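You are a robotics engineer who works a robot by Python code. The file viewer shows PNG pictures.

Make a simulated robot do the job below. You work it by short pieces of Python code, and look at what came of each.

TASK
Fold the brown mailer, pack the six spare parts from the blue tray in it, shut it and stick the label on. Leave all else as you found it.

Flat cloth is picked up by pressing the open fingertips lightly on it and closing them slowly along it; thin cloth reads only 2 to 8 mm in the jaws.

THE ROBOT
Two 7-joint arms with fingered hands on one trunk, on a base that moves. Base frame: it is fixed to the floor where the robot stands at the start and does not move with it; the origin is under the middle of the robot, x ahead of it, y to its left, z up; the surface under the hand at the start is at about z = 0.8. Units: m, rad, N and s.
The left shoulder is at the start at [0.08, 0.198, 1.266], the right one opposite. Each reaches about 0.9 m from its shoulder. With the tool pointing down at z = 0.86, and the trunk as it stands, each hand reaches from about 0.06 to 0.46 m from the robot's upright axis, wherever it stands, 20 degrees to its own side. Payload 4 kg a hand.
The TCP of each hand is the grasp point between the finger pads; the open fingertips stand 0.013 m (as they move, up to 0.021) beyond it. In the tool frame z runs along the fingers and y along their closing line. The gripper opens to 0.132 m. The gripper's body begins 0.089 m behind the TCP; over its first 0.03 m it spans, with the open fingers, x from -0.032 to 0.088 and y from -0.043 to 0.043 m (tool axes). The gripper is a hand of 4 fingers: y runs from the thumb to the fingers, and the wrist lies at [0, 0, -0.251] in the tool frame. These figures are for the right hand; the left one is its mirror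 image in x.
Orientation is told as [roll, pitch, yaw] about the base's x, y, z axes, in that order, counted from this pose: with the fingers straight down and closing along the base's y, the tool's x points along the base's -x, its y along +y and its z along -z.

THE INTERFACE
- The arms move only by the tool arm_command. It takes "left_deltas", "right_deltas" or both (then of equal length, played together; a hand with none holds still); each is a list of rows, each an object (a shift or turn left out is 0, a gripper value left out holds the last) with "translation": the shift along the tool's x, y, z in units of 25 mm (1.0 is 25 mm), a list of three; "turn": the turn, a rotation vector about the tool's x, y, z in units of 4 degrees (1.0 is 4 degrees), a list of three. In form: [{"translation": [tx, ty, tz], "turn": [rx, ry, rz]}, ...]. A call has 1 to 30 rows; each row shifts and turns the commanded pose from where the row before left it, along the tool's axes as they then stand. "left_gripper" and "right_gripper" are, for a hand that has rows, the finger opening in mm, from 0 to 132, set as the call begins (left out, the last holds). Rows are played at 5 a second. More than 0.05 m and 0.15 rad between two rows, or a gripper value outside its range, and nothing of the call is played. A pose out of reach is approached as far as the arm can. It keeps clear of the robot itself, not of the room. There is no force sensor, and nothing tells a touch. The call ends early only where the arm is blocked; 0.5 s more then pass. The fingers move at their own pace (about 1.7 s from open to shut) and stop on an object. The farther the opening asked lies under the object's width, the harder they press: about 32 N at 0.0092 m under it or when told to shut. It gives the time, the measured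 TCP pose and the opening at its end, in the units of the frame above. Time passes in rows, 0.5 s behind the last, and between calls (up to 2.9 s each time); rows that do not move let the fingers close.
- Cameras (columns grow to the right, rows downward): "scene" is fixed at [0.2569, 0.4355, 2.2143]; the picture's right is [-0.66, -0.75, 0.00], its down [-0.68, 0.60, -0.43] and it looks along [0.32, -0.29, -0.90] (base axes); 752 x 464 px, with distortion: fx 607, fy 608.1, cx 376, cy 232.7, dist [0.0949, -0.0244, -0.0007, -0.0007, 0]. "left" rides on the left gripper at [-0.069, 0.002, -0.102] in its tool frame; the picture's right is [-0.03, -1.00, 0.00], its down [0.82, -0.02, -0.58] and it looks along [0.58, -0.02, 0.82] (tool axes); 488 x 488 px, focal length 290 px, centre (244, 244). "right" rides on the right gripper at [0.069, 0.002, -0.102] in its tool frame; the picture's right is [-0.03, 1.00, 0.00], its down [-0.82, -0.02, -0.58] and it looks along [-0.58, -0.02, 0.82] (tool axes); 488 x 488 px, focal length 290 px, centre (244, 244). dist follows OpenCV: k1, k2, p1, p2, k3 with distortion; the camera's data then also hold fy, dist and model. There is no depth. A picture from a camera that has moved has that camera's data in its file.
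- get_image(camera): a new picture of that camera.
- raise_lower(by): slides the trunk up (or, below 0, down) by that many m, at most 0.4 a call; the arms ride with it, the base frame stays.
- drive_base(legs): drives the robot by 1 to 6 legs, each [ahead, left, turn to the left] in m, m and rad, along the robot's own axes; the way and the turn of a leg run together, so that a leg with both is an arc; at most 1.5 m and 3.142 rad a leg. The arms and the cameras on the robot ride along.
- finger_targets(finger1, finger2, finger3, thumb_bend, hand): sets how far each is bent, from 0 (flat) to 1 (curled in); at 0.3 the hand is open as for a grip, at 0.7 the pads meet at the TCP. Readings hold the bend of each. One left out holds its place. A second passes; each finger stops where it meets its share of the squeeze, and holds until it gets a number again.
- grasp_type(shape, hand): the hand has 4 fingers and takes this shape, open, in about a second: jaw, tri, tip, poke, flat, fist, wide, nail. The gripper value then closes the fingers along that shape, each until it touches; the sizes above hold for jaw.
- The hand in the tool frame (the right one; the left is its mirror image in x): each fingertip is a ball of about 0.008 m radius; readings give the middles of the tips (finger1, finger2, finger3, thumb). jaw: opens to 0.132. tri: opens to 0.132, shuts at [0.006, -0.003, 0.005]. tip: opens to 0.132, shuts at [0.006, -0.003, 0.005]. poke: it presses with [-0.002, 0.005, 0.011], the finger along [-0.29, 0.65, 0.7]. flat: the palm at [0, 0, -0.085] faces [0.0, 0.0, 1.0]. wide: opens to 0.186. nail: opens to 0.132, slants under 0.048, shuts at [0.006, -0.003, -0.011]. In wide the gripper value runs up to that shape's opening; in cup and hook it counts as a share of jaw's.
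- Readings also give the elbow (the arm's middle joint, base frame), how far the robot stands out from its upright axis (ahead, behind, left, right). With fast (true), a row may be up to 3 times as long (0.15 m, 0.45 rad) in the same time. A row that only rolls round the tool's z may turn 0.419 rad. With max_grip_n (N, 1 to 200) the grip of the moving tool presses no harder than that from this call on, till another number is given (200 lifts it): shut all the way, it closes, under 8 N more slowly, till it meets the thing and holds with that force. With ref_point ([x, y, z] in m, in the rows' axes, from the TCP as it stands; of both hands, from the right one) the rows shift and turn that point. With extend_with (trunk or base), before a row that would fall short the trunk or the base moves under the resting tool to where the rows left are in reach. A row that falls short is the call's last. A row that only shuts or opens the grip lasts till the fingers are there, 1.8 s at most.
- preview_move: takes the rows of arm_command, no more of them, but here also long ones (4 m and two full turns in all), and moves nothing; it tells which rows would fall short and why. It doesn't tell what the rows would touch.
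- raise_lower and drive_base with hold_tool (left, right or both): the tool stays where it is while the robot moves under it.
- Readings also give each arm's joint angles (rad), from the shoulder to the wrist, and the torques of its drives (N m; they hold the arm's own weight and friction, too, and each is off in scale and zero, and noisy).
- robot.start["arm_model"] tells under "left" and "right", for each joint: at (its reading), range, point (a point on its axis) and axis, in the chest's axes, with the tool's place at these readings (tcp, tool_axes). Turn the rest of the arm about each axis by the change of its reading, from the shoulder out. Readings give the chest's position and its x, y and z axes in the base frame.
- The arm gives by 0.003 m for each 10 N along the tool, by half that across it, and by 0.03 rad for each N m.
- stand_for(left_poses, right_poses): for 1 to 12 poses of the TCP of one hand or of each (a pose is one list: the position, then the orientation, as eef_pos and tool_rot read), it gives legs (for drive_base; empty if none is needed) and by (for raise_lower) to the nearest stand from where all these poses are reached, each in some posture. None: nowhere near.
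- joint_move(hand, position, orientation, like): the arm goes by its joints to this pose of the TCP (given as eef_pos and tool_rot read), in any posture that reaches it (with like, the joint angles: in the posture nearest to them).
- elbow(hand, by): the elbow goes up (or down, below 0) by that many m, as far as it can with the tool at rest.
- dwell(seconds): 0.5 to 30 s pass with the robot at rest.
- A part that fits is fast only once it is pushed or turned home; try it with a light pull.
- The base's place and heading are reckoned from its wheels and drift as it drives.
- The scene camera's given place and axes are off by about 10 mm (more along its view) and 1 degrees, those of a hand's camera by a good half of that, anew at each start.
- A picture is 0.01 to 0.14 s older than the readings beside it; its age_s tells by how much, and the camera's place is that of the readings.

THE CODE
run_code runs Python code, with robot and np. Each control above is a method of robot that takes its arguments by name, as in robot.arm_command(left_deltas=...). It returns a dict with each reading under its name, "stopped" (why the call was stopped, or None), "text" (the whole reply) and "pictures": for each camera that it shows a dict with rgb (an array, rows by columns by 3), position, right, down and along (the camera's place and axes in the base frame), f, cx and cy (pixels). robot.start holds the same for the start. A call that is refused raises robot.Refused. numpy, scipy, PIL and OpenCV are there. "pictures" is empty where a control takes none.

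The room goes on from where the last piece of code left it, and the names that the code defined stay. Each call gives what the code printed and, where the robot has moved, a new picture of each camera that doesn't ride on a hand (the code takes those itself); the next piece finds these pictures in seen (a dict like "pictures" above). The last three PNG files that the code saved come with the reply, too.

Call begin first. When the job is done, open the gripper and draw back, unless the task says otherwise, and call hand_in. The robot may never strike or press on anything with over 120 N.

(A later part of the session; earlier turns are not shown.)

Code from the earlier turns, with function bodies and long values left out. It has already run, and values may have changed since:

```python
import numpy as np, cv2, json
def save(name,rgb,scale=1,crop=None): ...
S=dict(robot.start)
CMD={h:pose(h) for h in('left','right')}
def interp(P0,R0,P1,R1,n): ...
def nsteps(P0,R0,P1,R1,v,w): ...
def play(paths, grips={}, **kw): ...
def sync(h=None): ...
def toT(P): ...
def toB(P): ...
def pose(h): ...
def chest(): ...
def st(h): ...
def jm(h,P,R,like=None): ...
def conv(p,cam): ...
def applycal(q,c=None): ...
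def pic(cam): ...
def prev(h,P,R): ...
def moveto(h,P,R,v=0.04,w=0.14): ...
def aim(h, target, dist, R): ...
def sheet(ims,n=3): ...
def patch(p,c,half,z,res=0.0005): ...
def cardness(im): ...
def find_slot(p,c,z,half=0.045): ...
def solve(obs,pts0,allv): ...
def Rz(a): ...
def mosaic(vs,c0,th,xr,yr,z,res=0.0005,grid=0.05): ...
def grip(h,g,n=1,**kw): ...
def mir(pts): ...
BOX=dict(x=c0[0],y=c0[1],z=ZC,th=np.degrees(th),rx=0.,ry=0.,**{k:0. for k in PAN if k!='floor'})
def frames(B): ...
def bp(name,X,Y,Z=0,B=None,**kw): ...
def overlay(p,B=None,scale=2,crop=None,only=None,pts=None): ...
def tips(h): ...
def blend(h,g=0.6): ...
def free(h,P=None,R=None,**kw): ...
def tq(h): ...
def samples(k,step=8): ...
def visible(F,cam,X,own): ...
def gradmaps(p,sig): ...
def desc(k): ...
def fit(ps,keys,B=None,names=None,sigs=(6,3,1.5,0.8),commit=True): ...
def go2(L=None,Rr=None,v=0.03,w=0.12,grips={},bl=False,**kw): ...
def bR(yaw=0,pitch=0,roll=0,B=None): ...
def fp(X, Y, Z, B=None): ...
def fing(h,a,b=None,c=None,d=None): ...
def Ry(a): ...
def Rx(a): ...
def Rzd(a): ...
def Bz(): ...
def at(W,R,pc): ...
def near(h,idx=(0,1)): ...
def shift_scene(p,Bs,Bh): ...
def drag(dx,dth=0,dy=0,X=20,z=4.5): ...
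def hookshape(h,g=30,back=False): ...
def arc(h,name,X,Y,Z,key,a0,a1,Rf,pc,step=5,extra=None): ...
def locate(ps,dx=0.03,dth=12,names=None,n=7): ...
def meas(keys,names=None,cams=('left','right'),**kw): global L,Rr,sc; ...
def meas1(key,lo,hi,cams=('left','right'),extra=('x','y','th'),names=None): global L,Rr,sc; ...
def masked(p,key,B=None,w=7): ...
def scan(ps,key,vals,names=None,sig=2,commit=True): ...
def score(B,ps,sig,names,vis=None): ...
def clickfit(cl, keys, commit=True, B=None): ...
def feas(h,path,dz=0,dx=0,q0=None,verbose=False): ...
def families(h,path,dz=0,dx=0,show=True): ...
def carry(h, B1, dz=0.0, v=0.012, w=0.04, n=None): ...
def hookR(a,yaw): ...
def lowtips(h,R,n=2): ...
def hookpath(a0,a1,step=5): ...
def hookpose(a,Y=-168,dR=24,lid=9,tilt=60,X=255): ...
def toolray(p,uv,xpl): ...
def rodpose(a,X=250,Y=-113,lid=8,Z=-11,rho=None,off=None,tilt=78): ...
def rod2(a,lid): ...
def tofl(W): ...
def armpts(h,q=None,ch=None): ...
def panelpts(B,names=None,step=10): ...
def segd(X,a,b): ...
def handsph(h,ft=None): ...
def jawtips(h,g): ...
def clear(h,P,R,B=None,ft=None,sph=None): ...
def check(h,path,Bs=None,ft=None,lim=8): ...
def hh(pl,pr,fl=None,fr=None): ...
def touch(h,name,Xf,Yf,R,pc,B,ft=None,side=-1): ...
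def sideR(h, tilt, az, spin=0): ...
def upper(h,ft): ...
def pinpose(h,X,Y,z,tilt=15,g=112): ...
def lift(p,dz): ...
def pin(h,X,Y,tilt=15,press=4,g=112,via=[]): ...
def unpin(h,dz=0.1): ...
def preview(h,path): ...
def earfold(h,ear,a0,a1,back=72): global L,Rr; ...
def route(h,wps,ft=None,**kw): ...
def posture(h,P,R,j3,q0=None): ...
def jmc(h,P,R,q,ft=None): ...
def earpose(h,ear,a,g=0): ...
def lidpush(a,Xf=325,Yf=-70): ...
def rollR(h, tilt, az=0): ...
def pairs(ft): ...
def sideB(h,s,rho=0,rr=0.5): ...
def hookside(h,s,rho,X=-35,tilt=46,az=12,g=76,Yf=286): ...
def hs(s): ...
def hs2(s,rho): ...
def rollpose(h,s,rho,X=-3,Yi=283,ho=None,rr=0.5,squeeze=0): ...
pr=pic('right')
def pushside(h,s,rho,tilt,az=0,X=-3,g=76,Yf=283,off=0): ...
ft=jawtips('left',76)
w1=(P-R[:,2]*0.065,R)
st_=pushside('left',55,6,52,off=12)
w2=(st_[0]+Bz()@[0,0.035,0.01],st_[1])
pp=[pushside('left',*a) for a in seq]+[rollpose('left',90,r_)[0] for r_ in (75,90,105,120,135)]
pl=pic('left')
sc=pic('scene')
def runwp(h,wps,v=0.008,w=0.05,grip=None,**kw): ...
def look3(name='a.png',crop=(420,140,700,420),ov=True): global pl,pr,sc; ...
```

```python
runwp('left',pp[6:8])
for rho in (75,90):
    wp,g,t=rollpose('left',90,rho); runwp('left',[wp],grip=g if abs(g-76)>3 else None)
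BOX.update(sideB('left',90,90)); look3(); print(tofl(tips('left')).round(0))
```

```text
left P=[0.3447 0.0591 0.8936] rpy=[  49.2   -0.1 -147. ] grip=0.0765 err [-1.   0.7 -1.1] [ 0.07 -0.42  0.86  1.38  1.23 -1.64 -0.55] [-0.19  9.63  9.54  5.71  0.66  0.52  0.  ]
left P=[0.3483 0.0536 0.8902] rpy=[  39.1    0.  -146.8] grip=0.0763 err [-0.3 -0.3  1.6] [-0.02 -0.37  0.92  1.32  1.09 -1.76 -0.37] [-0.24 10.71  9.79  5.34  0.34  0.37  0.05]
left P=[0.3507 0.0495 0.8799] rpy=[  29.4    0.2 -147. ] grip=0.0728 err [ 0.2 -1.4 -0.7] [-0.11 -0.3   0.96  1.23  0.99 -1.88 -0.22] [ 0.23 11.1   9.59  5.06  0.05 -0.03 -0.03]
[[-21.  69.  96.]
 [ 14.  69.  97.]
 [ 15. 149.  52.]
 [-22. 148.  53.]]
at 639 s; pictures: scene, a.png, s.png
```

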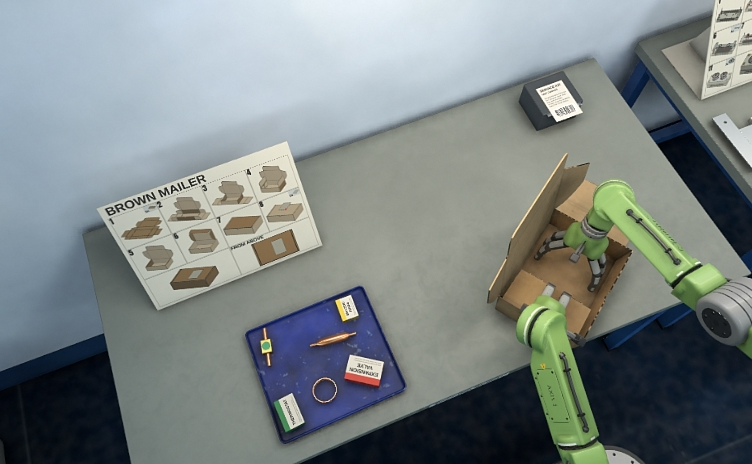

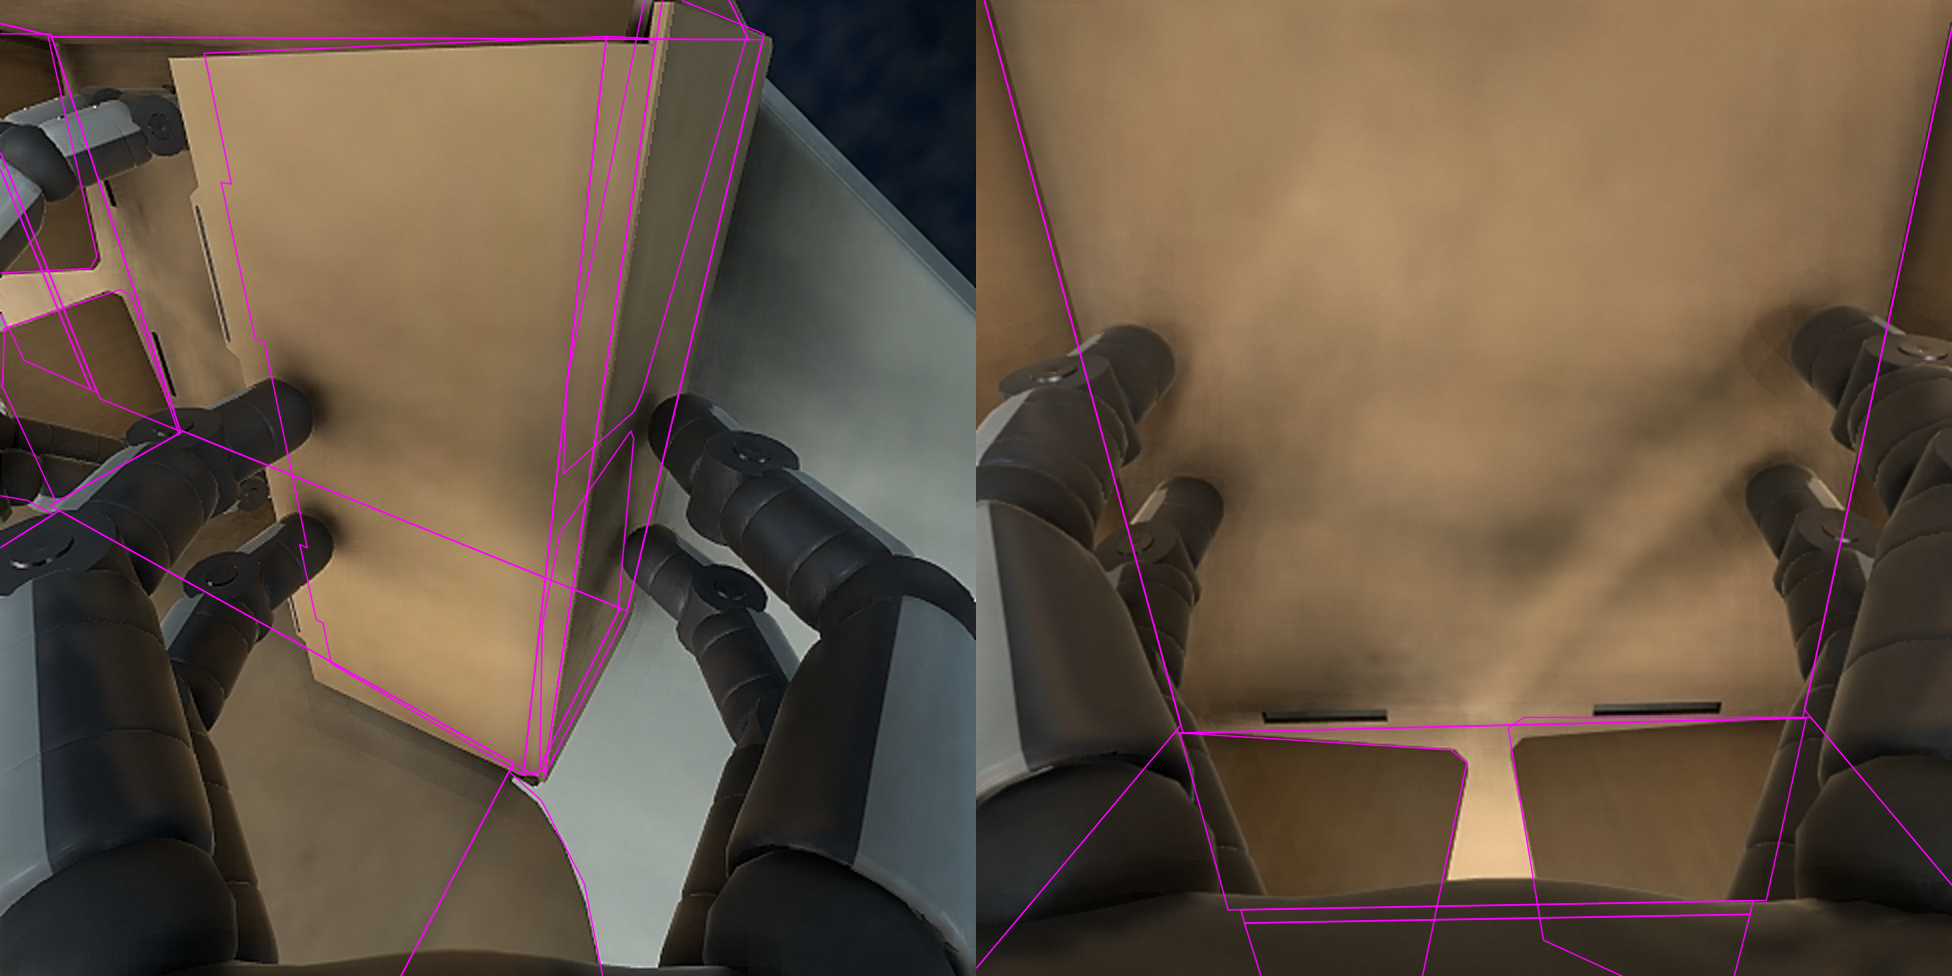

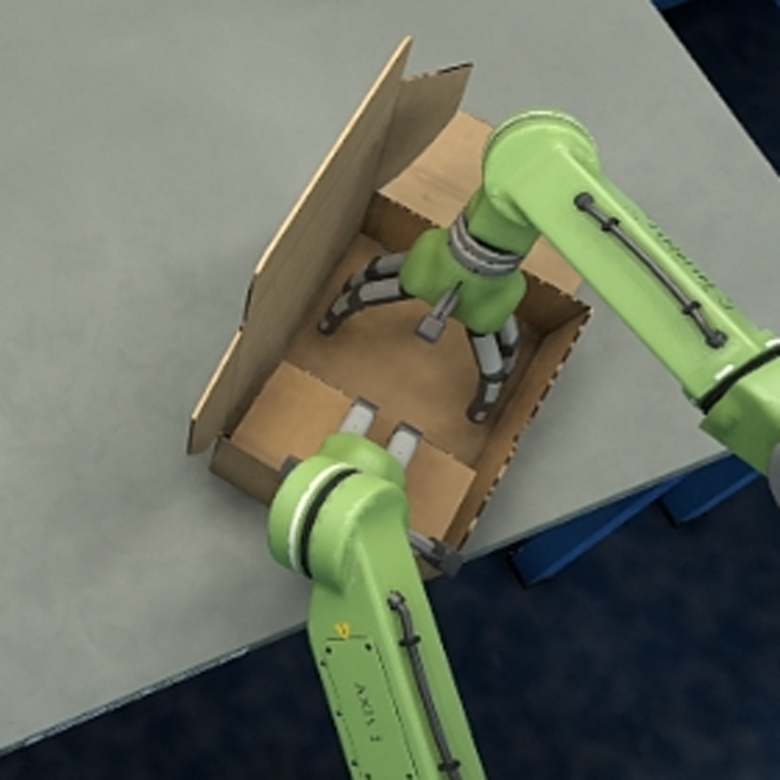

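```python
def fitroll(h,p,svals,rhos,rrs):
    k='L' if h=='left' else 'R'; best=[]
    for s_ in svals:
        for rho in rhos:
            for rr in rrs:
                best.append((round(float(score(sideB(h,s_,rho,rr),[p],1.5,['s'+k,'i'+k])[0]),1),s_,rho,rr))
    best.sort(reverse=True); print(best[:8]); BOX.update(sideB(h,*best[0][1:])); return best[0]
fitroll('left',pl,[89,90,91,92],range(78,96,2),[0.5,0.6,0.7,0.8,0.9,1.0])
save('a.png',overlay(pl,only=['sL','rL','iL','eFL','eBL','front']))
save('b.png',pl['rgb'],5,(260,0,400,140))
save('c.png',pl['rgb'],5,(220,300,340,420))
print([round(float(np.dot(t-bp('iL',0,260,0),frames(BOX)['iL'][0][:,2]))*1000,1) for t in tips('left')])
```

```text
[(32.3, 89, 84, 0.7), (31.5, 89, 84, 0.8), (31.4, 89, 84, 0.6), (31.3, 89, 82, 1.0), (30.1, 90, 84, 0.6), (29.6, 89, 84, 0.5), (29.5, 89, 84, 0.9), (29.5, 89, 82, 0.9)]
[-5.4, -6.2, 28.6, 27.9]
at 639 s; pictures: a.png, b.png, c.png
```

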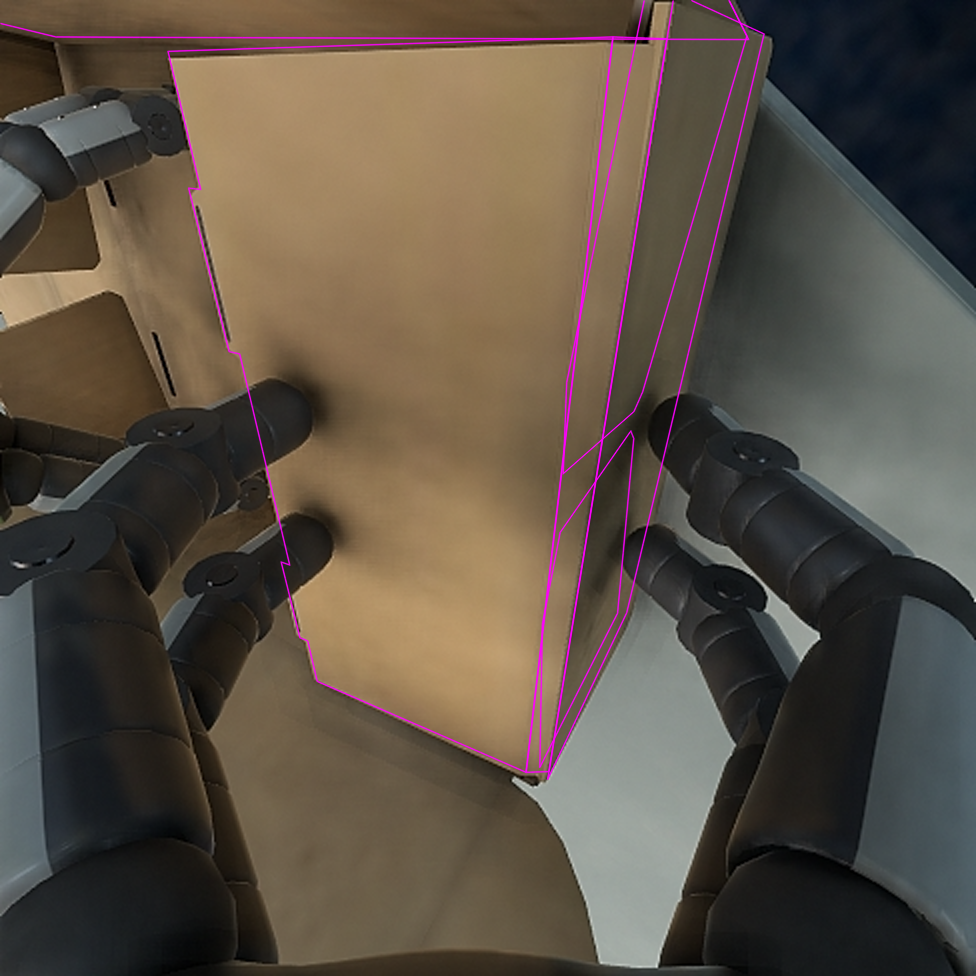

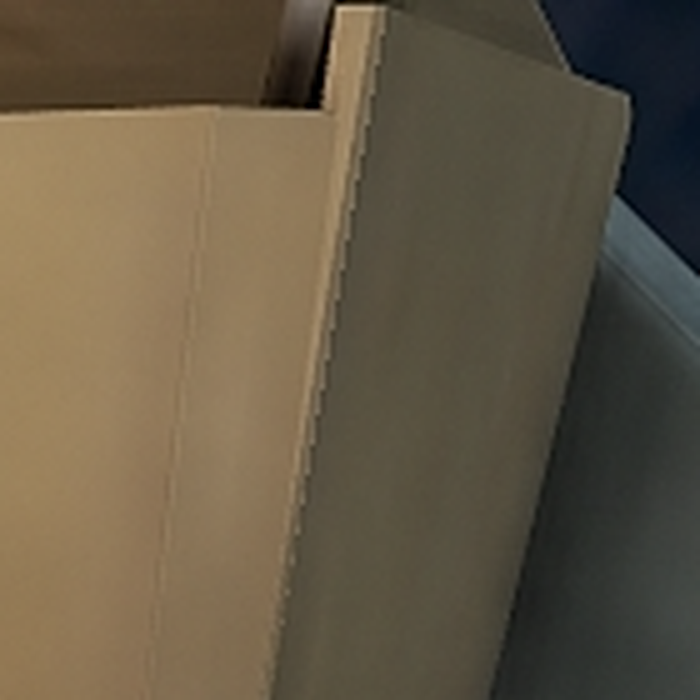

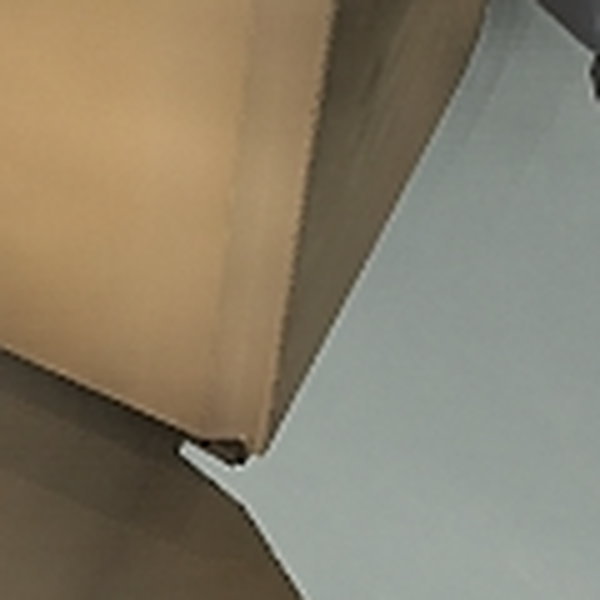

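```python
def rollpose2(h,rho,X=-3,Yi=283,rr=None,squeeze=0,s=90):
    k='L' if h=='left' else 'R'; sg=1 if h=='left' else -1
    rr=np.interp(rho,[60,90,120,180],[0.7,0.7,0.65,0.5]) if rr is None else rr
    B=sideB(h,s,rho,rr); Bi=bp('i'+k,X,sg*Yi,-10,B=B); zi=tofl(Bi)[0,2]
    ho=min(np.interp(rho,[60,120,180],[56,50,50]),zi)
    Bo=bp('s'+k,X,sg*(138+ho),-11,B=B)
    d=Bz().T@(Bi-Bo); tilt=np.degrees(np.arctan2(d[2],-sg*d[1])); g=np.linalg.norm(d)*1000-16
    R=rollR(h,tilt); return ((Bi+Bo)/2-R@[0,0,0.005],R),g-squeeze,tilt,B
for rho in (100,110,120,128,135,143,150,158,165,172,180):
    wp,g,t,B=rollpose2('left',rho); print(rho,round(g,1),round(t),tofl(wp[0]).round(0),{k:v for k,v in clear('left',*wp,B,jawtips('left',g)).items() if v[0]<6},hh(wp,CMD['right'],jawtips('left',g),None),round(feas('left',[wp])[0],4))
for rho in (100,110,120,128,135):
    wp,g,t,B=rollpose2('left',rho); runwp('left',[wp],grip=g,v=0.008,w=0.07)
BOX.update(B); look3(); print(tofl(tips('left')).round(0))
```

```text
100 66.7 21 [[ -3. 112.  71.]] {'sL': (0, 'tip3'), 'iL': (-1, 'tip0')} (54, 'mid1', 'cam') 0.0001
110 62.9 14 [[ -3. 112.  65.]] {'sL': (0, 'tip2'), 'iL': (-1, 'tip0')} (49, 'mid1', 'cam') 0.0
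120 58.6 7 [[ -3. 113.  60.]] {'sL': (0, 'tip3'), 'iL': (-1, 'tip0')} (48, 'mid1', 'cam') 0.0
128 54.6 1 [[ -3. 114.  56.]] {'sL': (0, 'tip3'), 'iL': (-1, 'tip0')} (49, 'mid1', 'cam') 0.0
135 50.7 0 [[ -3. 116.  50.]] {'sL': (0, 'tip3'), 'iL': (-1, 'tip0')} (53, 'prox1', 'cam') 0.0001
143 45.5 0 [[ -3. 118.  44.]] {'sL': (0, 'tip3'), 'iL': (-1, 'tip1')} (58, 'body', 'cam') 0.0
150 40.1 0 [[ -3. 121.  38.]] {'sL': (0, 'tip2'), 'iL': (-1, 'tip0')} (60, 'body', 'cam') 0.0
158 33.4 0 [[ -3. 124.  33.]] {'sL': (0, 'tip2'), 'iL': (-1, 'tip0')} (64, 'body', 'cam') 0.0
165 26.9 0 [[ -3. 128.  30.]] {'sL': (0, 'tip2'), 'iL': (-1, 'tip0')} (67, 'body', 'cam') 0.0
172 20.1 0 [[ -3. 131.  27.]] {'sL': (0, 'tip2'), 'iL': (-1, 'tip0')} (70, 'body', 'cam') 0.0
180 12.0 0 [[ -3. 135.  25.]] {'eFL': (2, 'tip0'), 'eBL': (0, 'tip1'), 'sL': (0, 'tip2'), 'iL': (-1, 'tip0')} (75, 'body', 'cam') 0.0
left P=[0.3527 0.0504 0.8745] rpy=[  20.7    0.  -146.7] grip=0.0702 err [1.2 1.  1.2] [-0.18 -0.21  0.97  1.14  0.93 -2.02 -0.09] [-0.76 11.98  9.96  5.52  0.22  0.28 -0.05]
left P=[0.3505 0.0483 0.866 ] rpy=[  13.9   -0.2 -146.7] grip=0.0609 err [-1.2 -0.9 -1.5] [-0.22 -0.14  0.97  1.05  0.89 -2.1  -0.01] [ 0.02 13.31 10.53  5.35  0.2  -0.06  0.02]
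left P=[0.3512 0.0488 0.8618] rpy=[   7.5    0.  -146.5] grip=0.0512 err [-0.1 -1.1  0. ] [-0.27 -0.06  0.96  0.95  0.85 -2.18  0.07] [-1.02 15.85 10.76  5.56  0.52  0.53 -0.08]
left P=[0.3516 0.0492 0.8576] rpy=[   1.3   -0.2 -146.7] grip=0.0547 err [ 1.  -1.6 -0.2] [-0.3   0.02  0.95  0.84  0.82 -2.25  0.13] [ 0.03 16.04 10.36  5.03 -0.05 -0.22  0.01]
left P=[0.3494 0.051  0.8535] rpy=[   0.1   -0.1 -146.7] grip=0.0508 err [-0.2 -1.3  1.3] [-0.31  0.04  0.94  0.82  0.81 -2.25  0.13] [-0.18 15.48 10.32  5.29  0.03 -0.08 -0.05]
[[-21.  82.  46.]
 [ 14.  82.  46.]
 [ 14. 148.  46.]
 [-21. 148.  47.]]
at 643 s; pictures: scene, a.png, s.png
```

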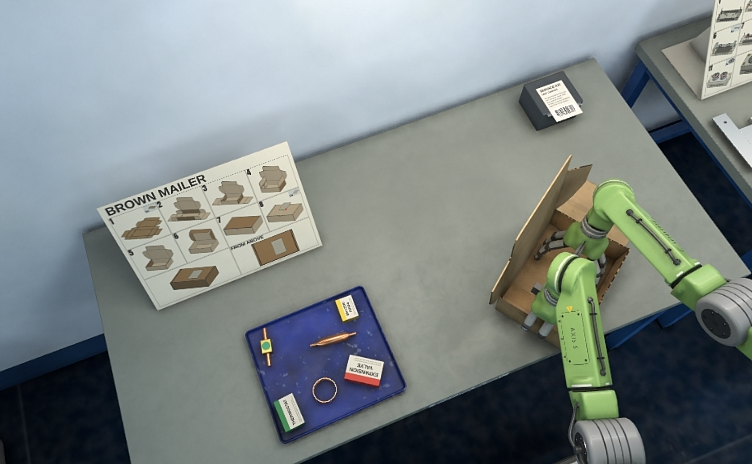

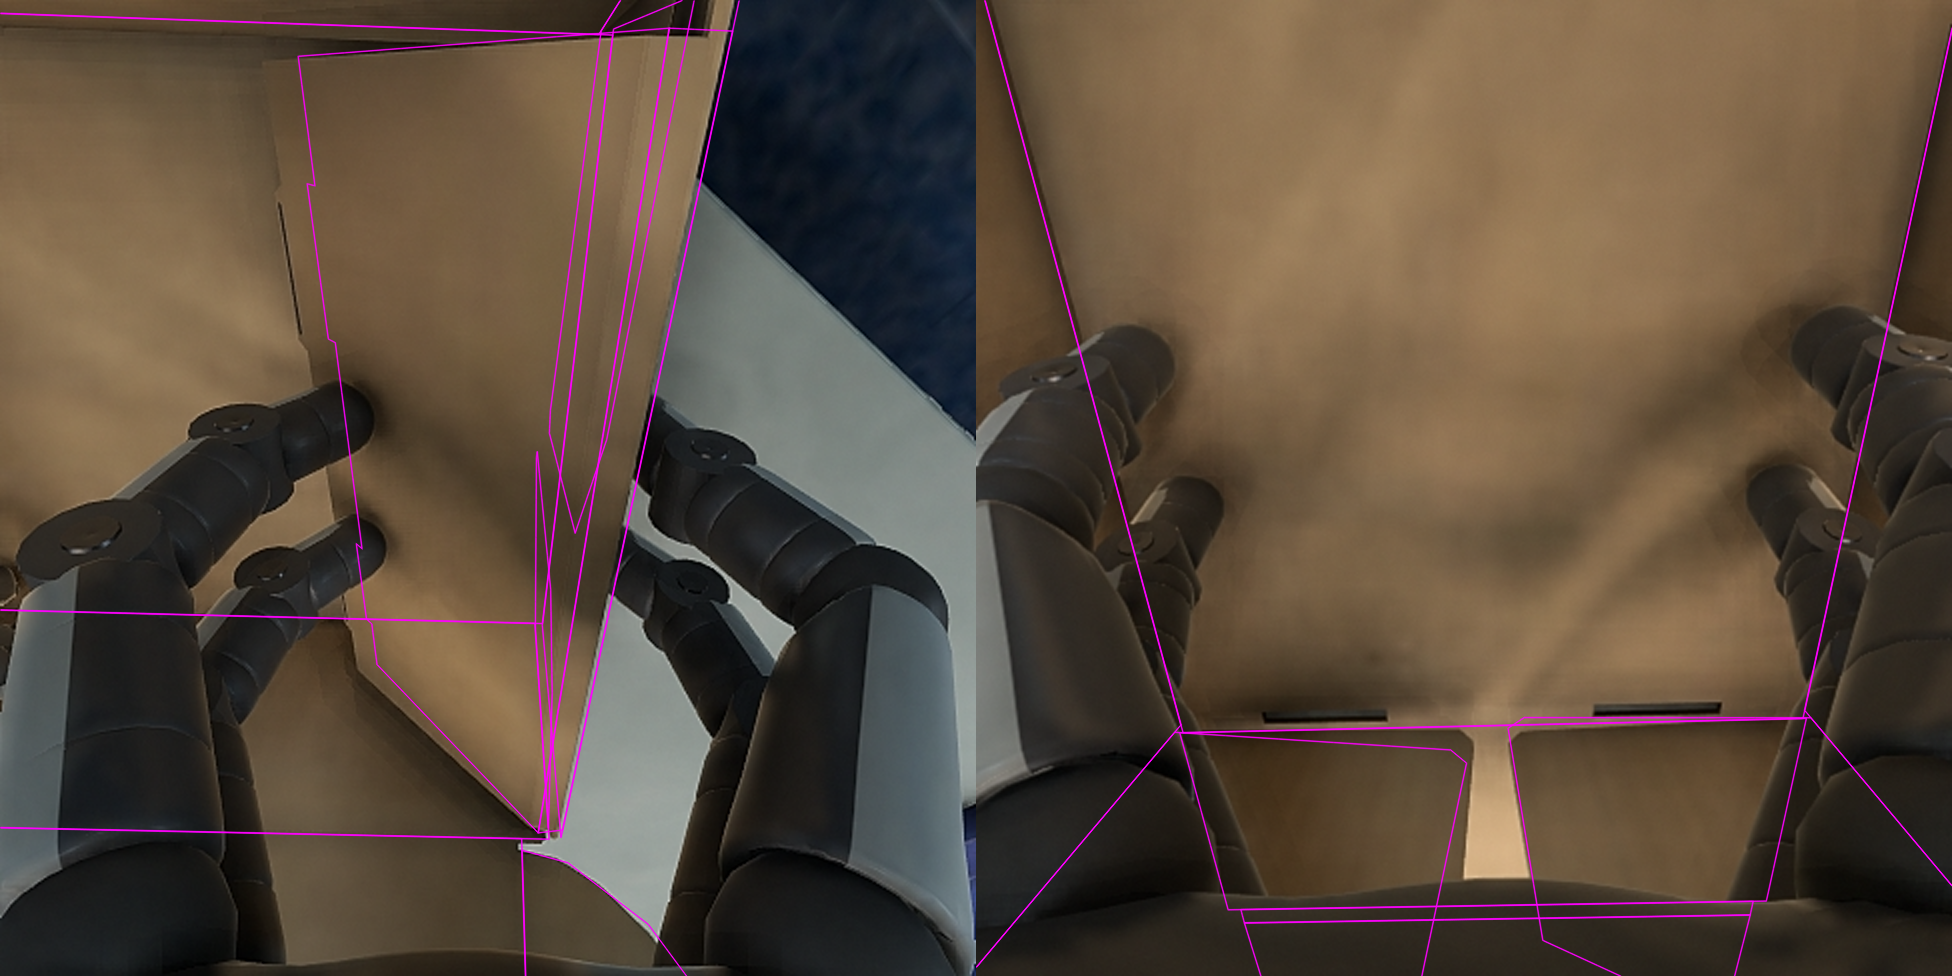

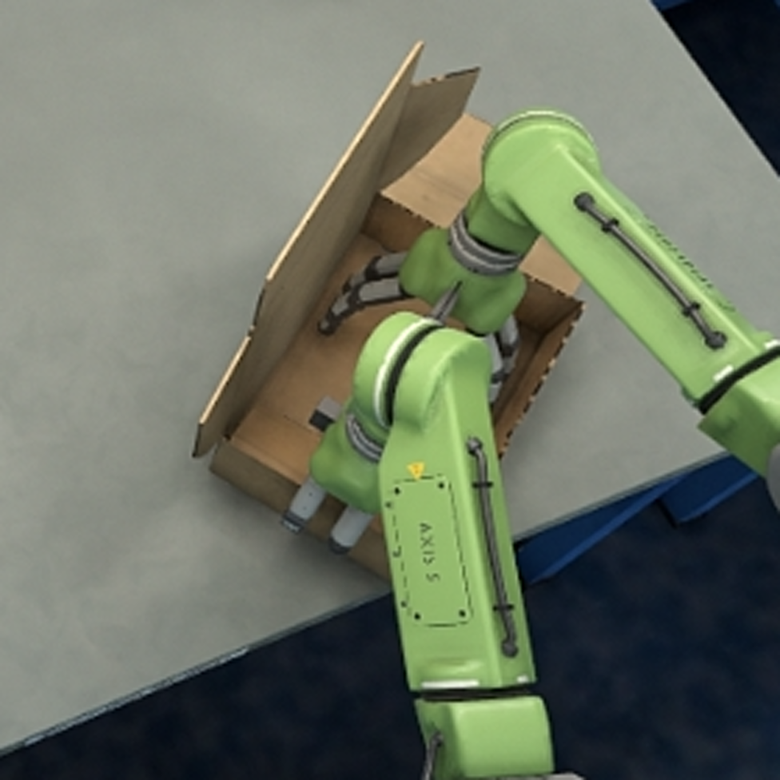

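```python
BOX.update(front=89,back=89)
for rho in (143,150,158,165,172):
    wp,g,t,B=rollpose2('left',rho,Yi=281); runwp('left',[wp,wp],grip=g,v=0.005,w=0.07)
BOX.update(B); look3(); print(tofl(tips('left')).round(0))
```

```text
left P=[0.3475 0.0539 0.8481] rpy=[  -0.1   -0.1 -146.7] grip=0.0402 err [-0.3 -1.1  1. ] [-0.3   0.02  0.93  0.83  0.8  -2.24  0.12] [-1.1  17.39 10.77  5.13  0.49  0.48 -0.03]
left P=[0.3448 0.0558 0.8416] rpy=[  -0.1   -0.1 -146.6] grip=0.0395 err [-1.7 -1.4 -0.5] [-0.3   0.02  0.92  0.84  0.79 -2.22  0.11] [-0.16 16.48 10.25  5.25  0.02  0.01 -0.06]
left P=[0.3442 0.0602 0.8372] rpy=[  -0.2   -0.1 -146.7] grip=0.0304 err [-0.5  0.3  0. ] [-0.29  0.01  0.91  0.84  0.78 -2.21  0.09] [-0.74 17.79 11.56  5.95  0.44  0.6  -0.03]
left P=[0.3438 0.0624 0.8358] rpy=[   0.1   -0.1 -146.8] grip=0.0299 err [ 0.8 -0.1  2.1] [-0.29 -0.    0.91  0.86  0.78 -2.2   0.08] [ 0.02 12.79  9.24  4.34  0.    0.02 -0.04]
left P=[0.3426 0.0628 0.8337] rpy=[   0.4   -0.1 -146.8] grip=0.0285 err [ 1.4 -2.5  2.7] [-0.28 -0.01  0.92  0.86  0.78 -2.2   0.08] [ 1.39 10.44  7.83  3.31 -0.39 -0.53 -0.06]
[[-21. 111.  29.]
 [ 14. 111.  30.]
 [ 15. 144.  29.]
 [-22. 145.  30.]]
at 649 s; pictures: scene, a.png, s.png
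```

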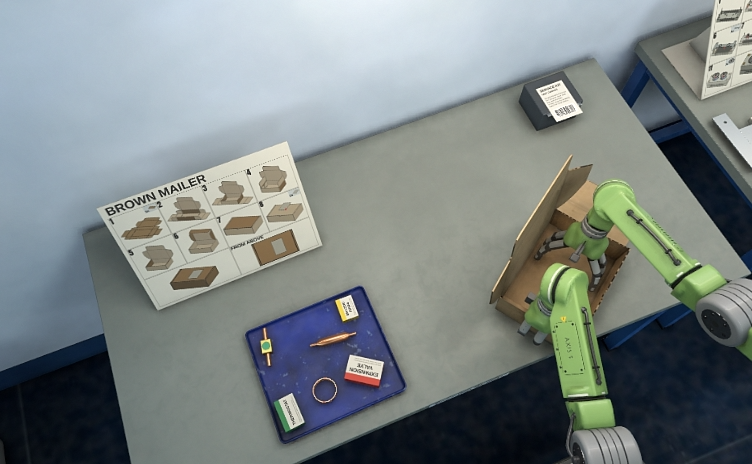

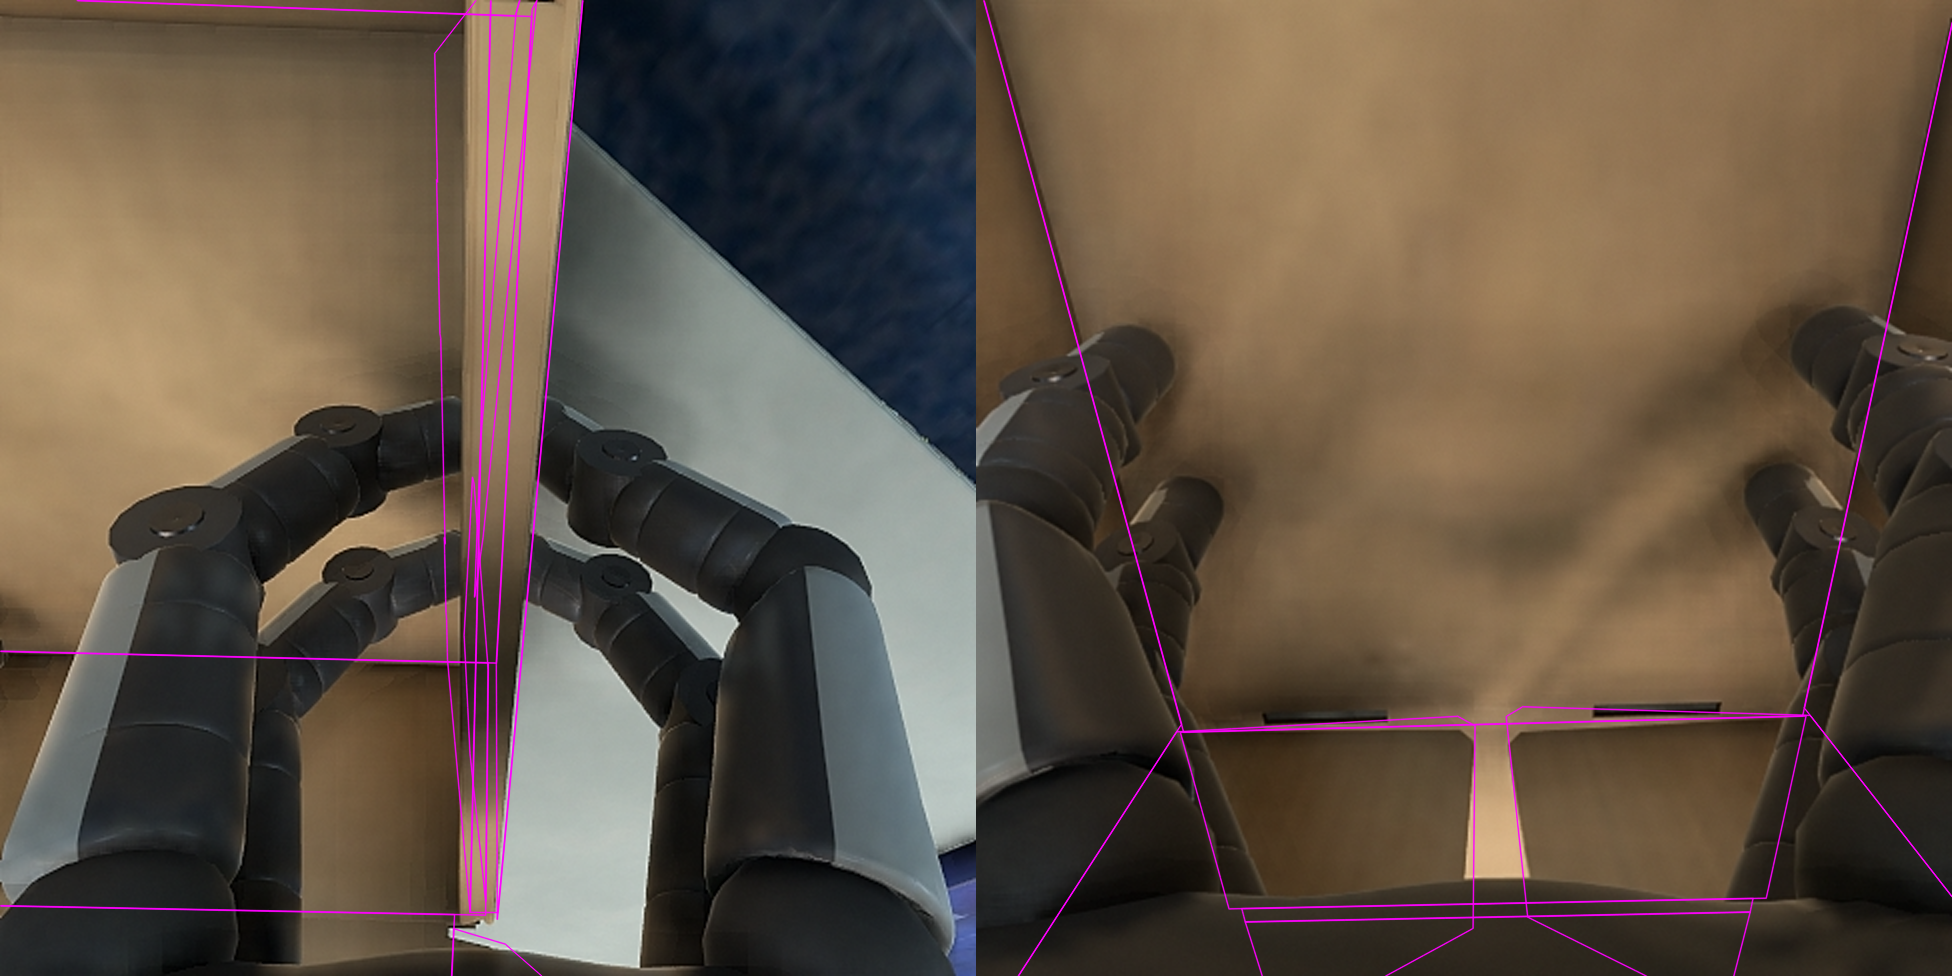

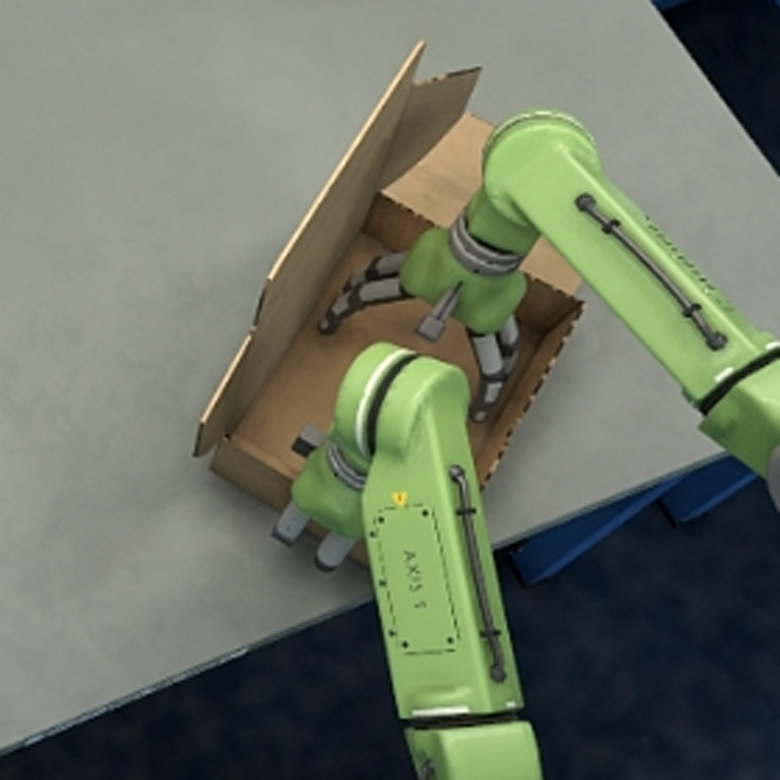

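```python
R=rollR('left',0)
wp=(fp(-3,130.5,32),R); runwp('left',[wp,wp,wp,wp],grip=13,v=0.005,max_grip_n=35); print(tofl(tips('left')).round(1))
wp=(fp(-3,132.5,32),R); runwp('left',[wp]*5,grip=0,v=0.005); print(tofl(tips('left')).round(1))
BOX.update(sideB('left',90,180)); look3()
```

```text
left P=[0.3407 0.067  0.8317] rpy=[  -0.2   -0.3 -146.6] grip=0.0205 err [-0.8  2.2 -2.3] [-0.28 -0.01  0.92  0.86  0.78 -2.21  0.08] [-2.03 19.15 11.7   5.9   0.95  1.16 -0.1 ]
[[-20.2 125.2  28.8]
 [ 15.3 124.4  29.1]
 [ 15.1 143.2  28.4]
 [-20.8 142.6  28.9]]
left P=[0.3407 0.0671 0.8316] rpy=[  -0.2   -0.2 -146.7] grip=0.0203 err [ 0.2  0.7 -2.4] [-0.28 -0.02  0.92  0.86  0.78 -2.21  0.08] [-1.85 16.76 11.02  5.68  0.89  0.75 -0.05]
[[-20.2 125.4  28.6]
 [ 15.5 125.   28.4]
 [ 14.8 143.4  28.5]
 [-21.1 142.7  28.6]]
at 652 s; pictures: scene, a.png, s.png
```

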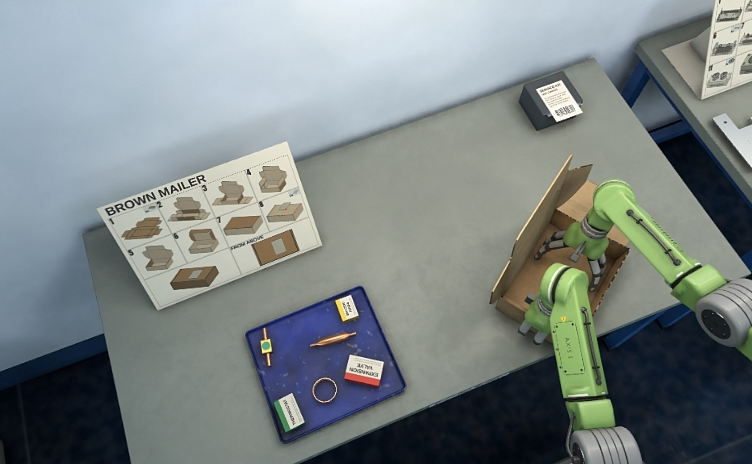

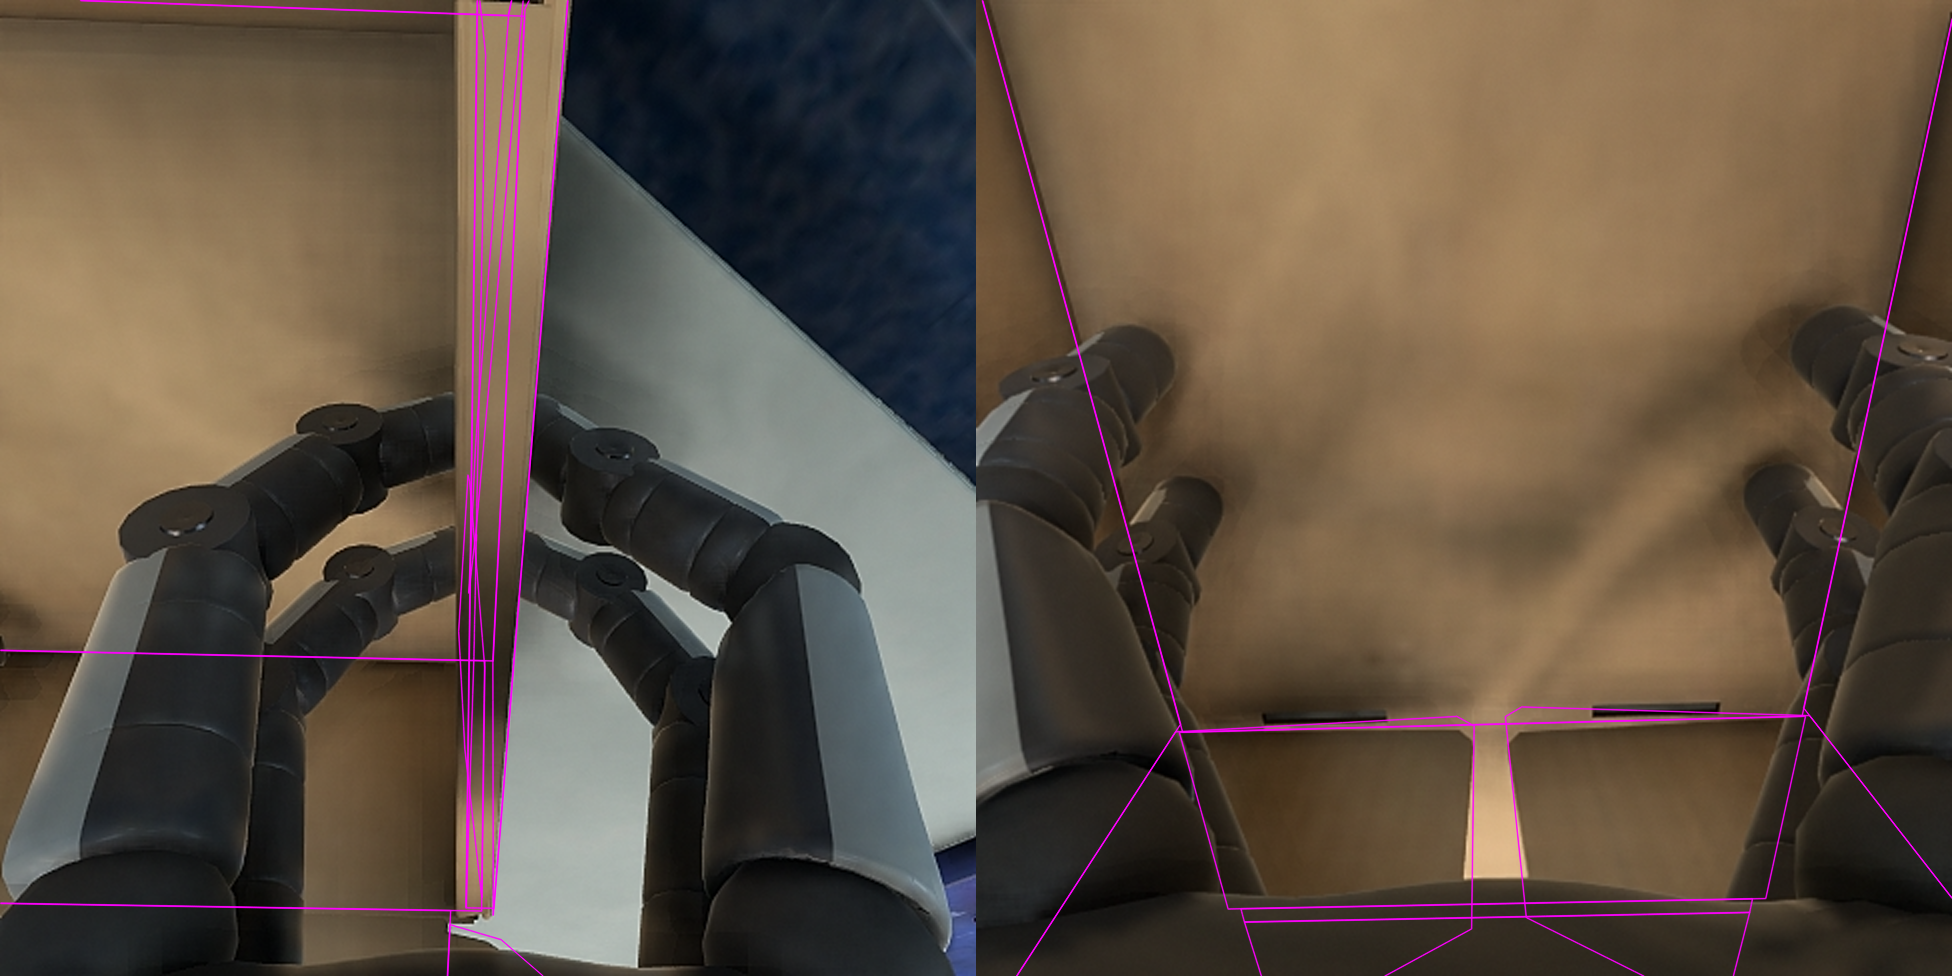

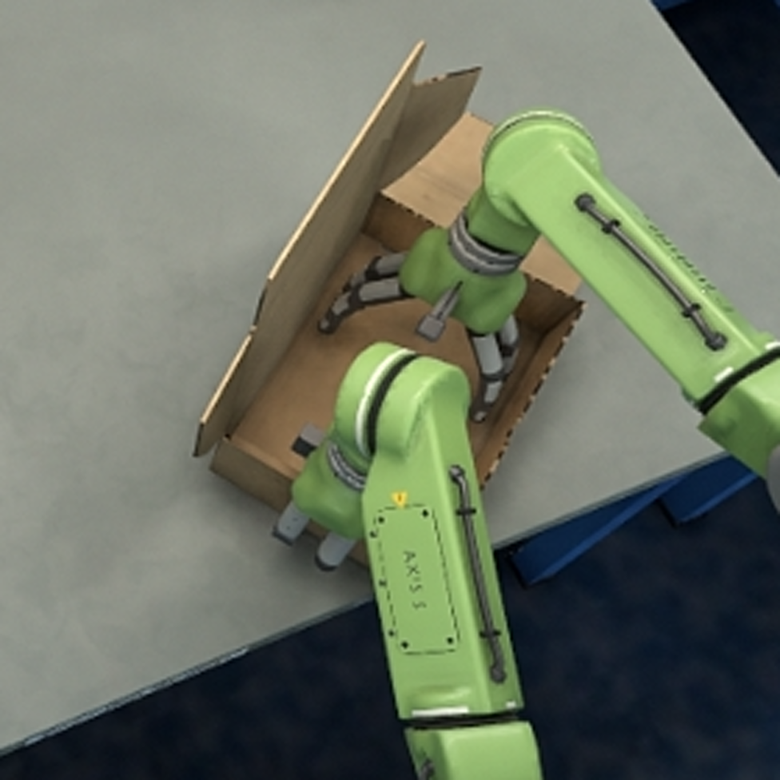

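```python
print({k:v for k,v in S.items() if 'left' in k and ('bend' in k or 'finger' in k or 'grip' in k)})
wp=(fp(-3,133,30),R); runwp('left',[wp]*4,grip=44,v=0.005); print(tofl(tips('left')).round(1))
wp=(fp(-3,122,45),rollR('left',-0)); runwp('left',[(fp(-3,133,32),R)]*3,grip=76,v=0.005); print(tofl(tips('left')).round(1))
look3(ov=False)
```

```text
{'left_grip_width': 0.0203, 'left_bend': [0.71, 0.71, 0.7, 0.65], 'left_fingertips': [[-0.0178, 0.0075, 0.001], [0.0179, 0.008, 0.0011], [0.0173, -0.0104, 0.0011], [-0.0186, -0.0099, 0.0011]]}
left P=[0.3392 0.0653 0.8312] rpy=[  -0.1   -0.2 -146.7] grip=0.0419 err [-1.  -1.6 -0.8] [-0.28 -0.02  0.92  0.87  0.78 -2.2   0.07] [ 0.11 17.28 11.17  5.62  0.09  0.   -0.02]
[[-21.7 103.4  24.3]
 [ 13.4 104.6  24.2]
 [ 13.4 161.5  24.4]
 [-23.  160.7  24.2]]
left P=[0.3408 0.0657 0.8324] rpy=[  -0.1   -0.3 -146.7] grip=0.0745 err [ 0.6 -1.2 -1.6] [-0.28 -0.02  0.92  0.86  0.78 -2.21  0.08] [ 0.1  16.09 11.28  5.87  0.13 -0.03 -0.02]
[[-20.7  86.9  25.8]
 [ 15.4  86.5  25.3]
 [ 14.1 176.2  25.8]
 [-21.3 177.4  25.2]]
at 654 s; pictures: scene, a.png, s.png
```

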